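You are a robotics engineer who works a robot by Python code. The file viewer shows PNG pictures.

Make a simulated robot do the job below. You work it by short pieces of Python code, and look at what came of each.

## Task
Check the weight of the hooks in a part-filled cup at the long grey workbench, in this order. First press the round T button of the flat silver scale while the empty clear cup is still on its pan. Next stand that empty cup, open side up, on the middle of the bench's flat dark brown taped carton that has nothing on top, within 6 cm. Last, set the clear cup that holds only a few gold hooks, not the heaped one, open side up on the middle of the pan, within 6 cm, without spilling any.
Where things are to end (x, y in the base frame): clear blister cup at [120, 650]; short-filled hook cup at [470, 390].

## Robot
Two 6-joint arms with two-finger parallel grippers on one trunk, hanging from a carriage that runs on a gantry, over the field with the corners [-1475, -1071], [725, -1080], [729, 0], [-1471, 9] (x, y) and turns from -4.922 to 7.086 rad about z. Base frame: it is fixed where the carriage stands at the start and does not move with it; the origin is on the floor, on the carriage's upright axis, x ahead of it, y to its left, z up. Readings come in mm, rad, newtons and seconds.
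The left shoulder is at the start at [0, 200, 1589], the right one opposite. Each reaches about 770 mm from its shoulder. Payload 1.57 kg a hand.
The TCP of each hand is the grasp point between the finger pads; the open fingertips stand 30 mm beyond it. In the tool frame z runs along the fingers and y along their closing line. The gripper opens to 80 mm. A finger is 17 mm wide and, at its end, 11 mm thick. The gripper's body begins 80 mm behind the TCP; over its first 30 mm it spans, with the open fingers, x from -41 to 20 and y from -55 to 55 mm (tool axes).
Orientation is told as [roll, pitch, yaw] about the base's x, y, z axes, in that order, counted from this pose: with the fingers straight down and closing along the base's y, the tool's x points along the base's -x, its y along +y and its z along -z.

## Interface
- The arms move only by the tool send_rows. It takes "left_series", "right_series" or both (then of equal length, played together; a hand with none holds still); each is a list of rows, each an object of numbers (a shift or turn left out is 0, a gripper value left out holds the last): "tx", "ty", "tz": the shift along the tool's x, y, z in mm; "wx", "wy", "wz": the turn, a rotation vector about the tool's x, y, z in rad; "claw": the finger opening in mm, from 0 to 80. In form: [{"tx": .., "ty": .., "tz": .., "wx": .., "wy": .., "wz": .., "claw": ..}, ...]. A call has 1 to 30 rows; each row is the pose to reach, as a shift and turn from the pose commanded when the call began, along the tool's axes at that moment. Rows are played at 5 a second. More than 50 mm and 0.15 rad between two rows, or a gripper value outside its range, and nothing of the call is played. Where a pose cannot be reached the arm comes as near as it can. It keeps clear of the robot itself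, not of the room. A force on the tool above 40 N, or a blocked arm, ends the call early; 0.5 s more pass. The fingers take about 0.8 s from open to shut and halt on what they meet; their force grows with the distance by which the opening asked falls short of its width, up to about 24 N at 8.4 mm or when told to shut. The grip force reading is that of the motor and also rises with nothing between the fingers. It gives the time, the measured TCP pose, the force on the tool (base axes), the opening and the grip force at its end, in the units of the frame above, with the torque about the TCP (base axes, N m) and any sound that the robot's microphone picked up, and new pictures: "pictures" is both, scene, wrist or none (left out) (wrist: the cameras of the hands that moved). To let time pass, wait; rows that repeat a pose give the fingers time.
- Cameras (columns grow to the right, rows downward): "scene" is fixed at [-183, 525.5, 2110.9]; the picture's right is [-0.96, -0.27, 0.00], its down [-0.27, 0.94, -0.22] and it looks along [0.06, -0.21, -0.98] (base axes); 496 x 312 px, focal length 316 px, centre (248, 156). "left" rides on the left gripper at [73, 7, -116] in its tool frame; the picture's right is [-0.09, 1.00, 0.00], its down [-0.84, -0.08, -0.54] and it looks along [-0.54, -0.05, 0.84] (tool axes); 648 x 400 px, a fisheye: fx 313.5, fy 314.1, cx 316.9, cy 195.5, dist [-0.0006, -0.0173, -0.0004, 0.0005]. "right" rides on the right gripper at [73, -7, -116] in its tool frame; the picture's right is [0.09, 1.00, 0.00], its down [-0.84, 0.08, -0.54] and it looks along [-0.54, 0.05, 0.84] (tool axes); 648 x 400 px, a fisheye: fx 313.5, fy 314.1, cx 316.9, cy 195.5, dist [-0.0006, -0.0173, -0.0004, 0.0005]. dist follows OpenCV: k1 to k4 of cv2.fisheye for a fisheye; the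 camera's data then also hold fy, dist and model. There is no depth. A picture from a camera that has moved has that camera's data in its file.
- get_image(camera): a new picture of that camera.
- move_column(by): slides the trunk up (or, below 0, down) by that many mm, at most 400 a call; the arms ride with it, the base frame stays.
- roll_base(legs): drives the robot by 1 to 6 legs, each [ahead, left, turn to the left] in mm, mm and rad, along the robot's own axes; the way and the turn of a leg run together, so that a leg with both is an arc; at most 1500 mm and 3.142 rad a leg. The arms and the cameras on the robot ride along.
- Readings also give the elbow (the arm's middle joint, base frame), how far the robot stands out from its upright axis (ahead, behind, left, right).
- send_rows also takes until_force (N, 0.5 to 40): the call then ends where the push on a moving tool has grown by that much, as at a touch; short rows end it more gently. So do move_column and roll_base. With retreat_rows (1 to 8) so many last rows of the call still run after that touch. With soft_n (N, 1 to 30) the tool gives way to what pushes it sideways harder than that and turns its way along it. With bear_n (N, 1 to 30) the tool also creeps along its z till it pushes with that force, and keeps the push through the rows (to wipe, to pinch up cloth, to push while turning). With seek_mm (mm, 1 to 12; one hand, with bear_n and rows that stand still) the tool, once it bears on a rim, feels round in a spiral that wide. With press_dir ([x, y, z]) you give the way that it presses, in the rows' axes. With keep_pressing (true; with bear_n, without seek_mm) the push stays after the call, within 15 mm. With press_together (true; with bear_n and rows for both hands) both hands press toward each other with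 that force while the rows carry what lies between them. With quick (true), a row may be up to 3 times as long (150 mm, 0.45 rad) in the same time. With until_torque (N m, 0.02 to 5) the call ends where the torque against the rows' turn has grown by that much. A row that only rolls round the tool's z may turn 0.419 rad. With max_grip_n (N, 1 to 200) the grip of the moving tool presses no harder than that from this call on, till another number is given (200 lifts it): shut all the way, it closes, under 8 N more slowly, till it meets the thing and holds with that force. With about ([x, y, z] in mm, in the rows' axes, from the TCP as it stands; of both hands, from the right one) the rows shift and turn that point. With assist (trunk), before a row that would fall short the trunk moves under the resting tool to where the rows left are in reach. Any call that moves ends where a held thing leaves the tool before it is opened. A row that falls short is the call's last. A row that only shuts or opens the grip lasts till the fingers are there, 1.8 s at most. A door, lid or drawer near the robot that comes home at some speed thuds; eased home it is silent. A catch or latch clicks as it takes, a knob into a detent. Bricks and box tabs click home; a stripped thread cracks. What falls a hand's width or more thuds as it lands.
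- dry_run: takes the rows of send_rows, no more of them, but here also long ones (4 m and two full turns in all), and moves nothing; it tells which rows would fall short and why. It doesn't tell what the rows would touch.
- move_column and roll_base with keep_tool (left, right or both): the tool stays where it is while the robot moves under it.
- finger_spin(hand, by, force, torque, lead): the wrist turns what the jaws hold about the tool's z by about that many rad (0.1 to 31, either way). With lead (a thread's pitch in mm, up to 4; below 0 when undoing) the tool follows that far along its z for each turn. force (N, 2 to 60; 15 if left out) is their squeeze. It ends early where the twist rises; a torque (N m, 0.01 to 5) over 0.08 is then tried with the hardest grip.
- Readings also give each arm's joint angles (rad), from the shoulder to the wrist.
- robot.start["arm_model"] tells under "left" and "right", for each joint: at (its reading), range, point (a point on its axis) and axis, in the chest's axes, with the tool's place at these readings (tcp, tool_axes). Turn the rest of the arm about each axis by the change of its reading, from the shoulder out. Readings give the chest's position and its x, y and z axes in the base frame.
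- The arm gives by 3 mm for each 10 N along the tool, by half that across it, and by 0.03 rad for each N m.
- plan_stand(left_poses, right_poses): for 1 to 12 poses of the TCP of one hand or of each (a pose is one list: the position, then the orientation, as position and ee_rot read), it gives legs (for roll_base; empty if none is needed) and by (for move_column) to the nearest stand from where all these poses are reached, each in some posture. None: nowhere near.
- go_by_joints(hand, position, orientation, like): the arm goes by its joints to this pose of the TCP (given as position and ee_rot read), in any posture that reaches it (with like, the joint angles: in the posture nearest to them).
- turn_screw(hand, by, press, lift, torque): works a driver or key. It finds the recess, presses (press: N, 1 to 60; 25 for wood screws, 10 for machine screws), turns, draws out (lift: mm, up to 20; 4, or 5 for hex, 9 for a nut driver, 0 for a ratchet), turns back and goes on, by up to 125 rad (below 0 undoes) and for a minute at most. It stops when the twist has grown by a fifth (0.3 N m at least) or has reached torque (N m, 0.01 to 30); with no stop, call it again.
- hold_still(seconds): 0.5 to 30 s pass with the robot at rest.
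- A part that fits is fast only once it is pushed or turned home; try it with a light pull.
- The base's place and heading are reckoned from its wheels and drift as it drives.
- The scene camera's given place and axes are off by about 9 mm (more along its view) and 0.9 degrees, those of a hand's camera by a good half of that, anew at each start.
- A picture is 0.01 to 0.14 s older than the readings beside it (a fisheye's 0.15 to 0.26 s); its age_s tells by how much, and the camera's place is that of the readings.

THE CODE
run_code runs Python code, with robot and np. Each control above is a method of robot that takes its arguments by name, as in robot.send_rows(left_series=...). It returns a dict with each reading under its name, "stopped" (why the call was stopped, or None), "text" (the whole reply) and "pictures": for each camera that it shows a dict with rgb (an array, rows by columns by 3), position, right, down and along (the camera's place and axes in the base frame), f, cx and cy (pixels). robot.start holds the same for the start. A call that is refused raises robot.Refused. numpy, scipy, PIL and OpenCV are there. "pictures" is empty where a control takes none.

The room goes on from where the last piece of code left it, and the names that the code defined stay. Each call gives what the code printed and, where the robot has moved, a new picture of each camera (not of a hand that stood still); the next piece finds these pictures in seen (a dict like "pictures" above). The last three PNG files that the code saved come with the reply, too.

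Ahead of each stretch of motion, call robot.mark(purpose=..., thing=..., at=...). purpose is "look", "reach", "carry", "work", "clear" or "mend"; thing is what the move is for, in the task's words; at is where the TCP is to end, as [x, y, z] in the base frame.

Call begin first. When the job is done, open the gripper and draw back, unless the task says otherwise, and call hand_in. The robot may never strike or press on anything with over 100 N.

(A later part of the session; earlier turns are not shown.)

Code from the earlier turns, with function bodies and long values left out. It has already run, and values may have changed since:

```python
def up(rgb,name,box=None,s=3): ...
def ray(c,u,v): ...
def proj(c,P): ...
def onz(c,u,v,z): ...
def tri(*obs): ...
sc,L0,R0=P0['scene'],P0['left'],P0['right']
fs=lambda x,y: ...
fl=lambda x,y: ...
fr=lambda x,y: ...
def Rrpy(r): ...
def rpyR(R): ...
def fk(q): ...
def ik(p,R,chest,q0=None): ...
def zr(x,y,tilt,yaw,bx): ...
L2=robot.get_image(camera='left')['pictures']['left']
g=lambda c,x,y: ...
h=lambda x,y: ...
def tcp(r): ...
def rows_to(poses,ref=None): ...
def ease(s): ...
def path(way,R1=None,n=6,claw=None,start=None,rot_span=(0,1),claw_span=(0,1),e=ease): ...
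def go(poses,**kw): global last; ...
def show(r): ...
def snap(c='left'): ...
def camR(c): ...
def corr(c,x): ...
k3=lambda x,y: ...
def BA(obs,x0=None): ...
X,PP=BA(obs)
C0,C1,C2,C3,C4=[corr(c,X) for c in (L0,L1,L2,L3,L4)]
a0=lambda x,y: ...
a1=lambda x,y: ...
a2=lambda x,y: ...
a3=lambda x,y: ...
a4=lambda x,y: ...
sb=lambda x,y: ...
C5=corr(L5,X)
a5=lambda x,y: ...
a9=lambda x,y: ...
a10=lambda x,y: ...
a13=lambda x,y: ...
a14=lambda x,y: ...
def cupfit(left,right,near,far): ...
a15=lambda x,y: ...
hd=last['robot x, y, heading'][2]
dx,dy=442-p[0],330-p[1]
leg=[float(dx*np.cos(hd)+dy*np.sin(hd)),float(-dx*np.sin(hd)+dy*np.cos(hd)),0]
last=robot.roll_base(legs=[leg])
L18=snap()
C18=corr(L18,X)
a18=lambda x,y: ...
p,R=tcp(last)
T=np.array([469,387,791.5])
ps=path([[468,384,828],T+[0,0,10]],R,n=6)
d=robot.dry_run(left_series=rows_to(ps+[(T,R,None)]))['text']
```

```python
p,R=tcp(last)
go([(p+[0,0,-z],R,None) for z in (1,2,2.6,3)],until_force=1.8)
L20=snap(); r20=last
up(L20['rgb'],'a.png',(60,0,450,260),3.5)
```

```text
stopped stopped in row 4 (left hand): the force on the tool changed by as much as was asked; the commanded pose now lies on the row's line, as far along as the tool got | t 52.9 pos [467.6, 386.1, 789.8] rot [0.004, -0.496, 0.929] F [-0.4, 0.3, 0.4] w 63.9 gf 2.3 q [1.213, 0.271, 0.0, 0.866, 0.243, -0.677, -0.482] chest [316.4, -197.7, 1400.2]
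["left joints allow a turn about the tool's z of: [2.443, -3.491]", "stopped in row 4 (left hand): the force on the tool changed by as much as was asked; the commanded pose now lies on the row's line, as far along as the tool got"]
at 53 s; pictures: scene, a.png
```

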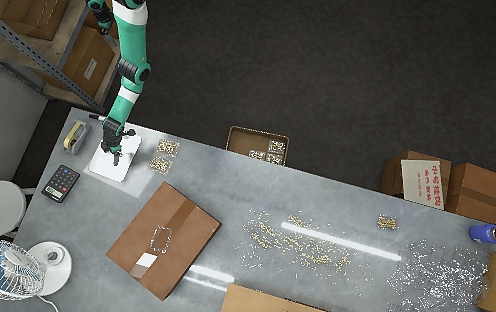

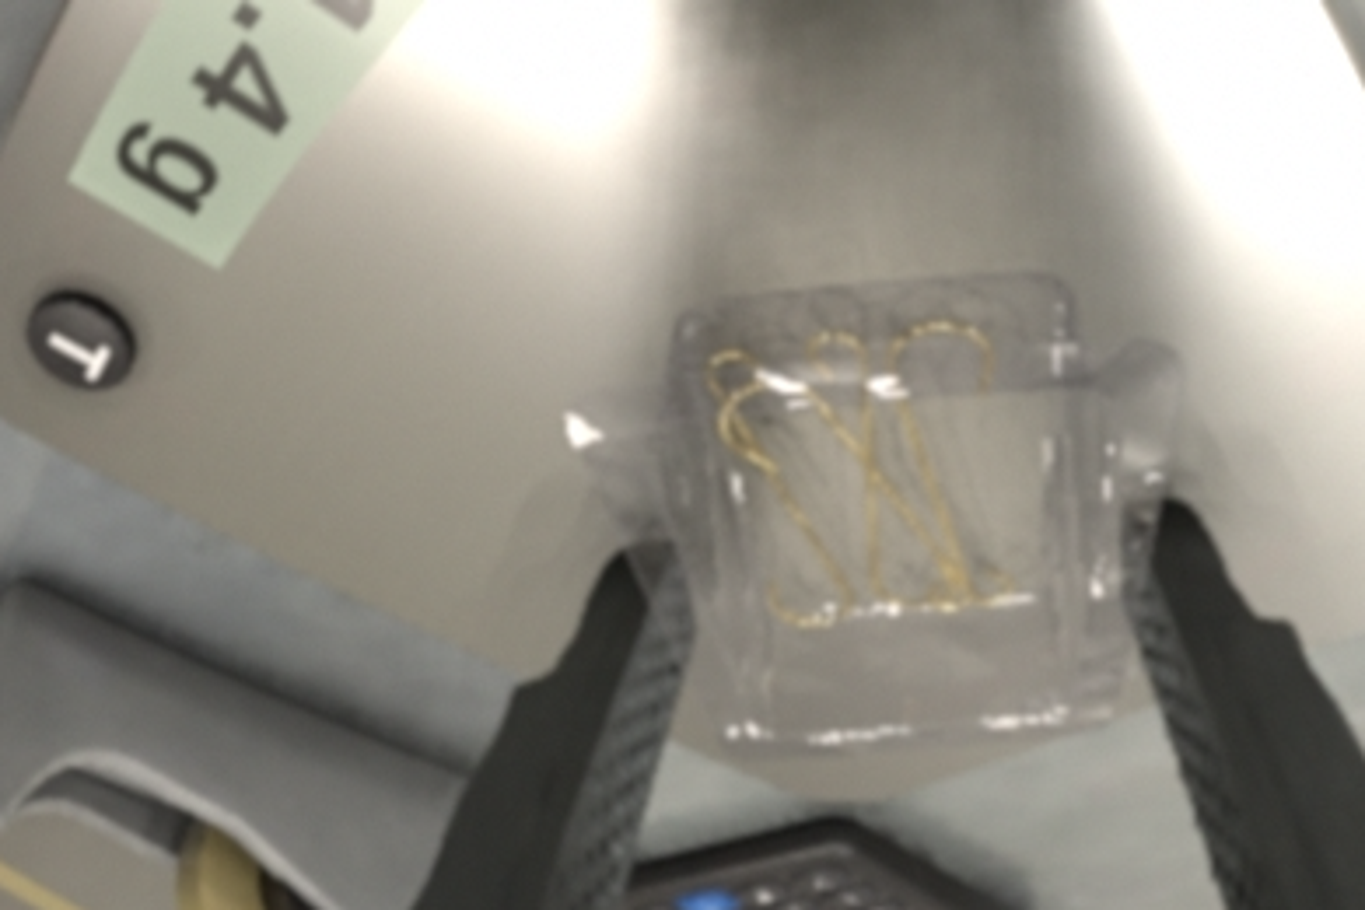

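```python
p,R=tcp(last)
ps=[(p+[0,0,6],R,80),(p+[-1,-1,18],R,80),(p+[-3,-4,30],R,80)]
ps+=path([[452,366,848],[405,290,868]],Rrpy([0,-0.72,0.98]),n=7,start=(ps[-1][0],R),claw=(80,80),rot_span=(0,0.9),e=lambda s:0.5*ease(s)+0.5*np.sin(s*np.pi/2))
d=robot.dry_run(left_series=rows_to(ps))['text']; print(d)
if d.startswith('every'):
    robot.mark(purpose="clear",thing="clear cup with a few gold hooks",at=[405,290,868])
    last=robot.send_rows(left_series=[{'claw':80}]); show(last)
    if last['left_gripper_width']>78:
        go(ps)
        L21=snap(); s21=snap('scene')
        up(L21['rgb'],'a.png',(150,0,500,220),4)
        up(s21['rgb'],'b.png',(40,90,250,310),5)
```

```text
every row is in reach
stopped None | t 53.5 pos [469.0, 385.6, 789.9] rot [0.004, -0.496, 0.929] F [0.0, -1.1, -0.5] w 79.8 gf 0.1 q [1.211, 0.267, 0.0, 0.871, 0.241, -0.679, -0.478] chest [316.4, -197.7, 1400.2]
["left joints allow a turn about the tool's z of: [2.443, -3.491]"]
stopped None | t 55.9 pos [405.0, 290.6, 868.7] rot [-0.004, -0.721, 0.984] F [0.6, -0.1, 0.1] w 79.8 gf 0.0 q [1.445, -0.319, 0.0, 1.758, 0.45, -0.838, -0.709] chest [316.4, -197.7, 1400.2]
["left joints allow a turn about the tool's z of: [2.269, -3.665]"]
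at 56 s; pictures: scene, left, a.png, b.png
```

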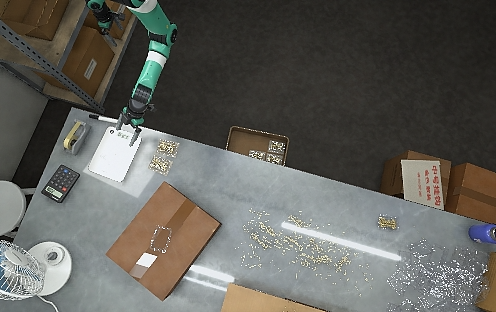

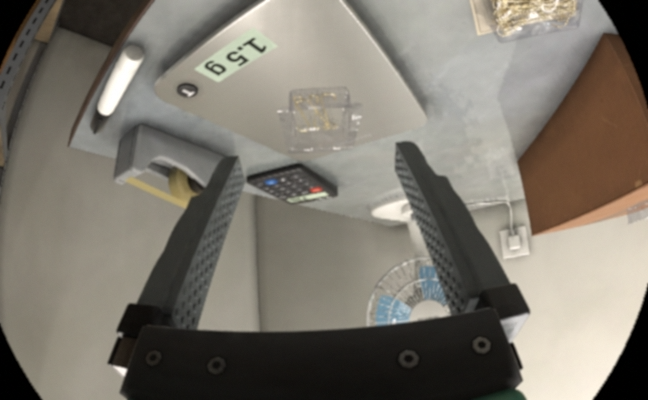

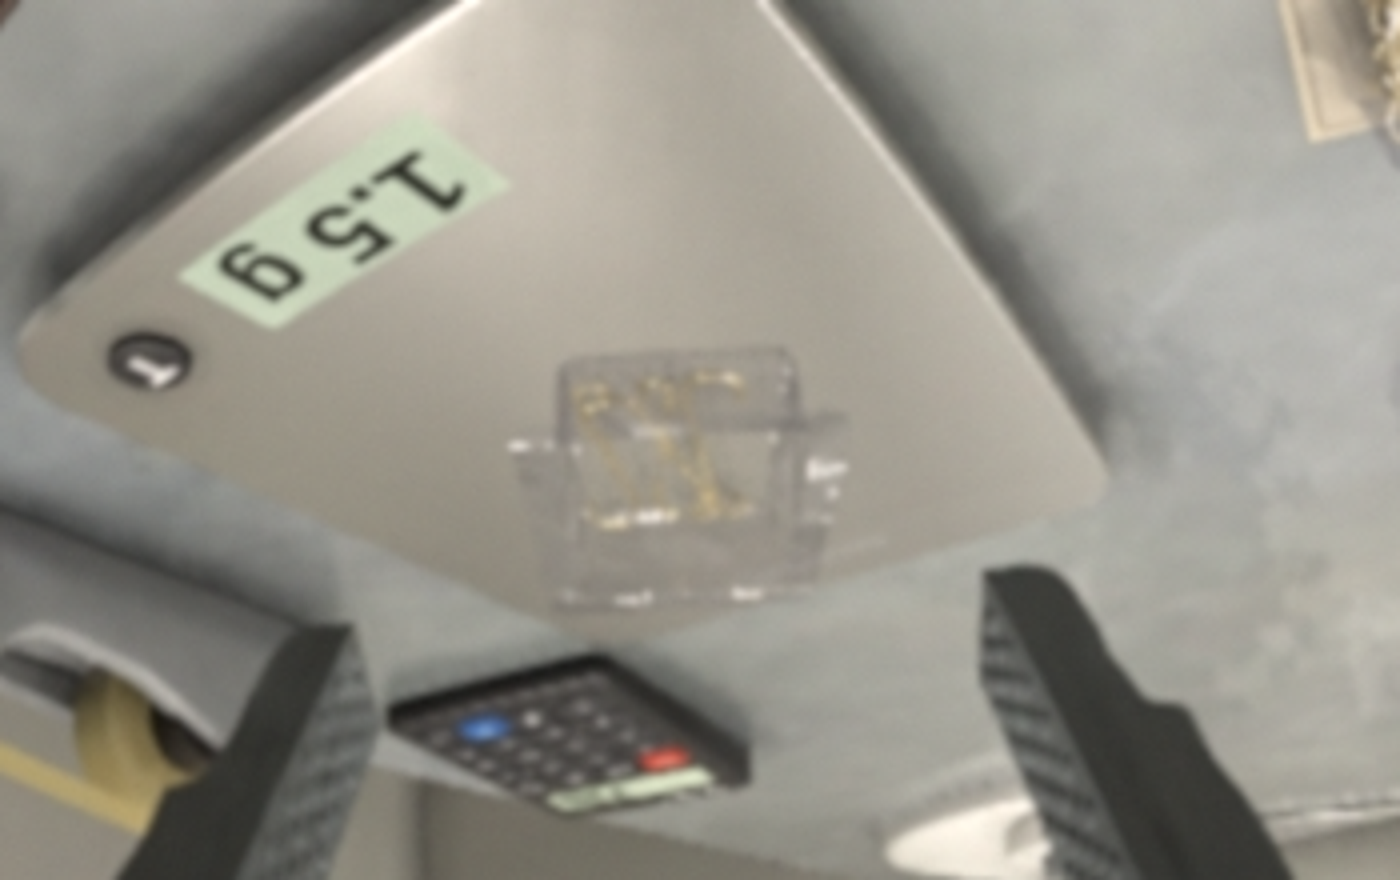

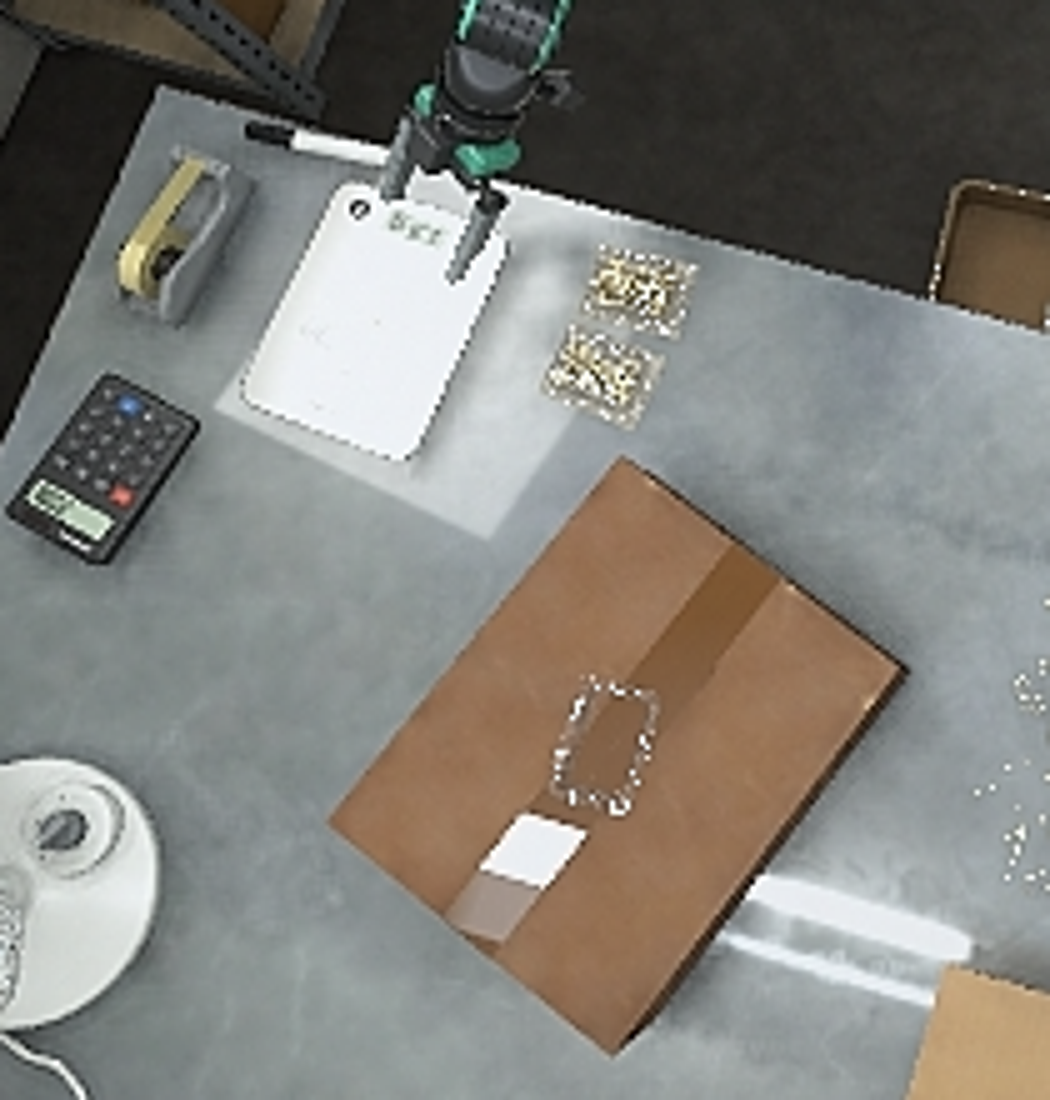

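```python
C21=corr(L21,X); a21=lambda x,y:(C21,150+x/4-.5,y/4-.5)
print('hook cup',np.mean([onz(*a21(*q),755) for q in ((562,358),(795,346),(580,528),(778,510))],0))
print('empty cup',np.mean([onz(sc,40+x/5-.5,90+y/5-.5,892) for x,y in ((585,675),(662,692),(630,818),(548,795))],0))
im=np.hstack([sc['rgb'],snap('scene')['rgb']]); up(im,'a.png',None,2)
```

```text
hook cup [473.04 394.18 755.  ]
empty cup [119.19 653.56 892.  ]
at 56 s; pictures: a.png
```

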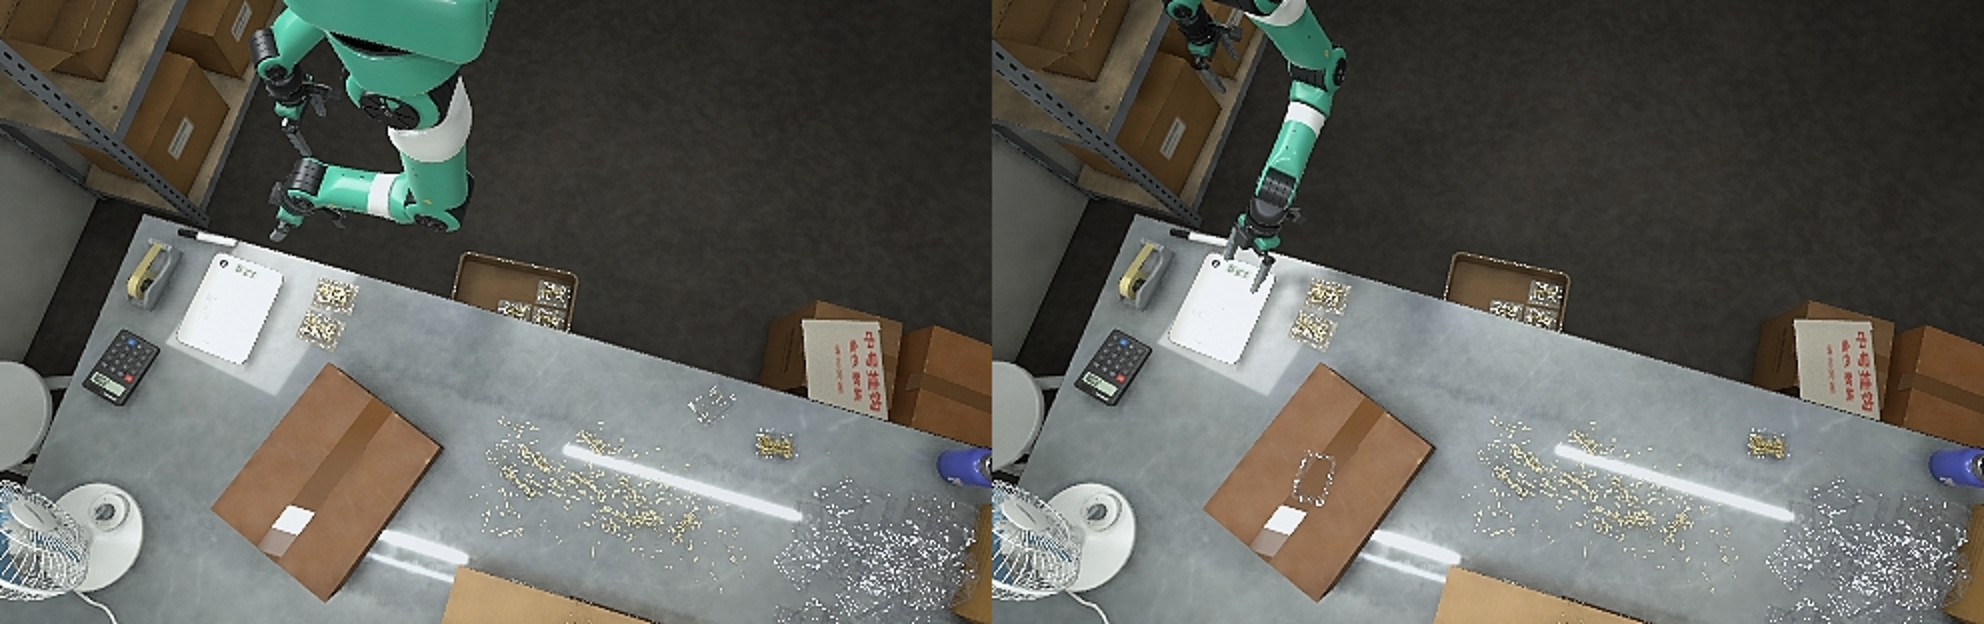

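Request:
hand_in()

```text
Handed in.
```

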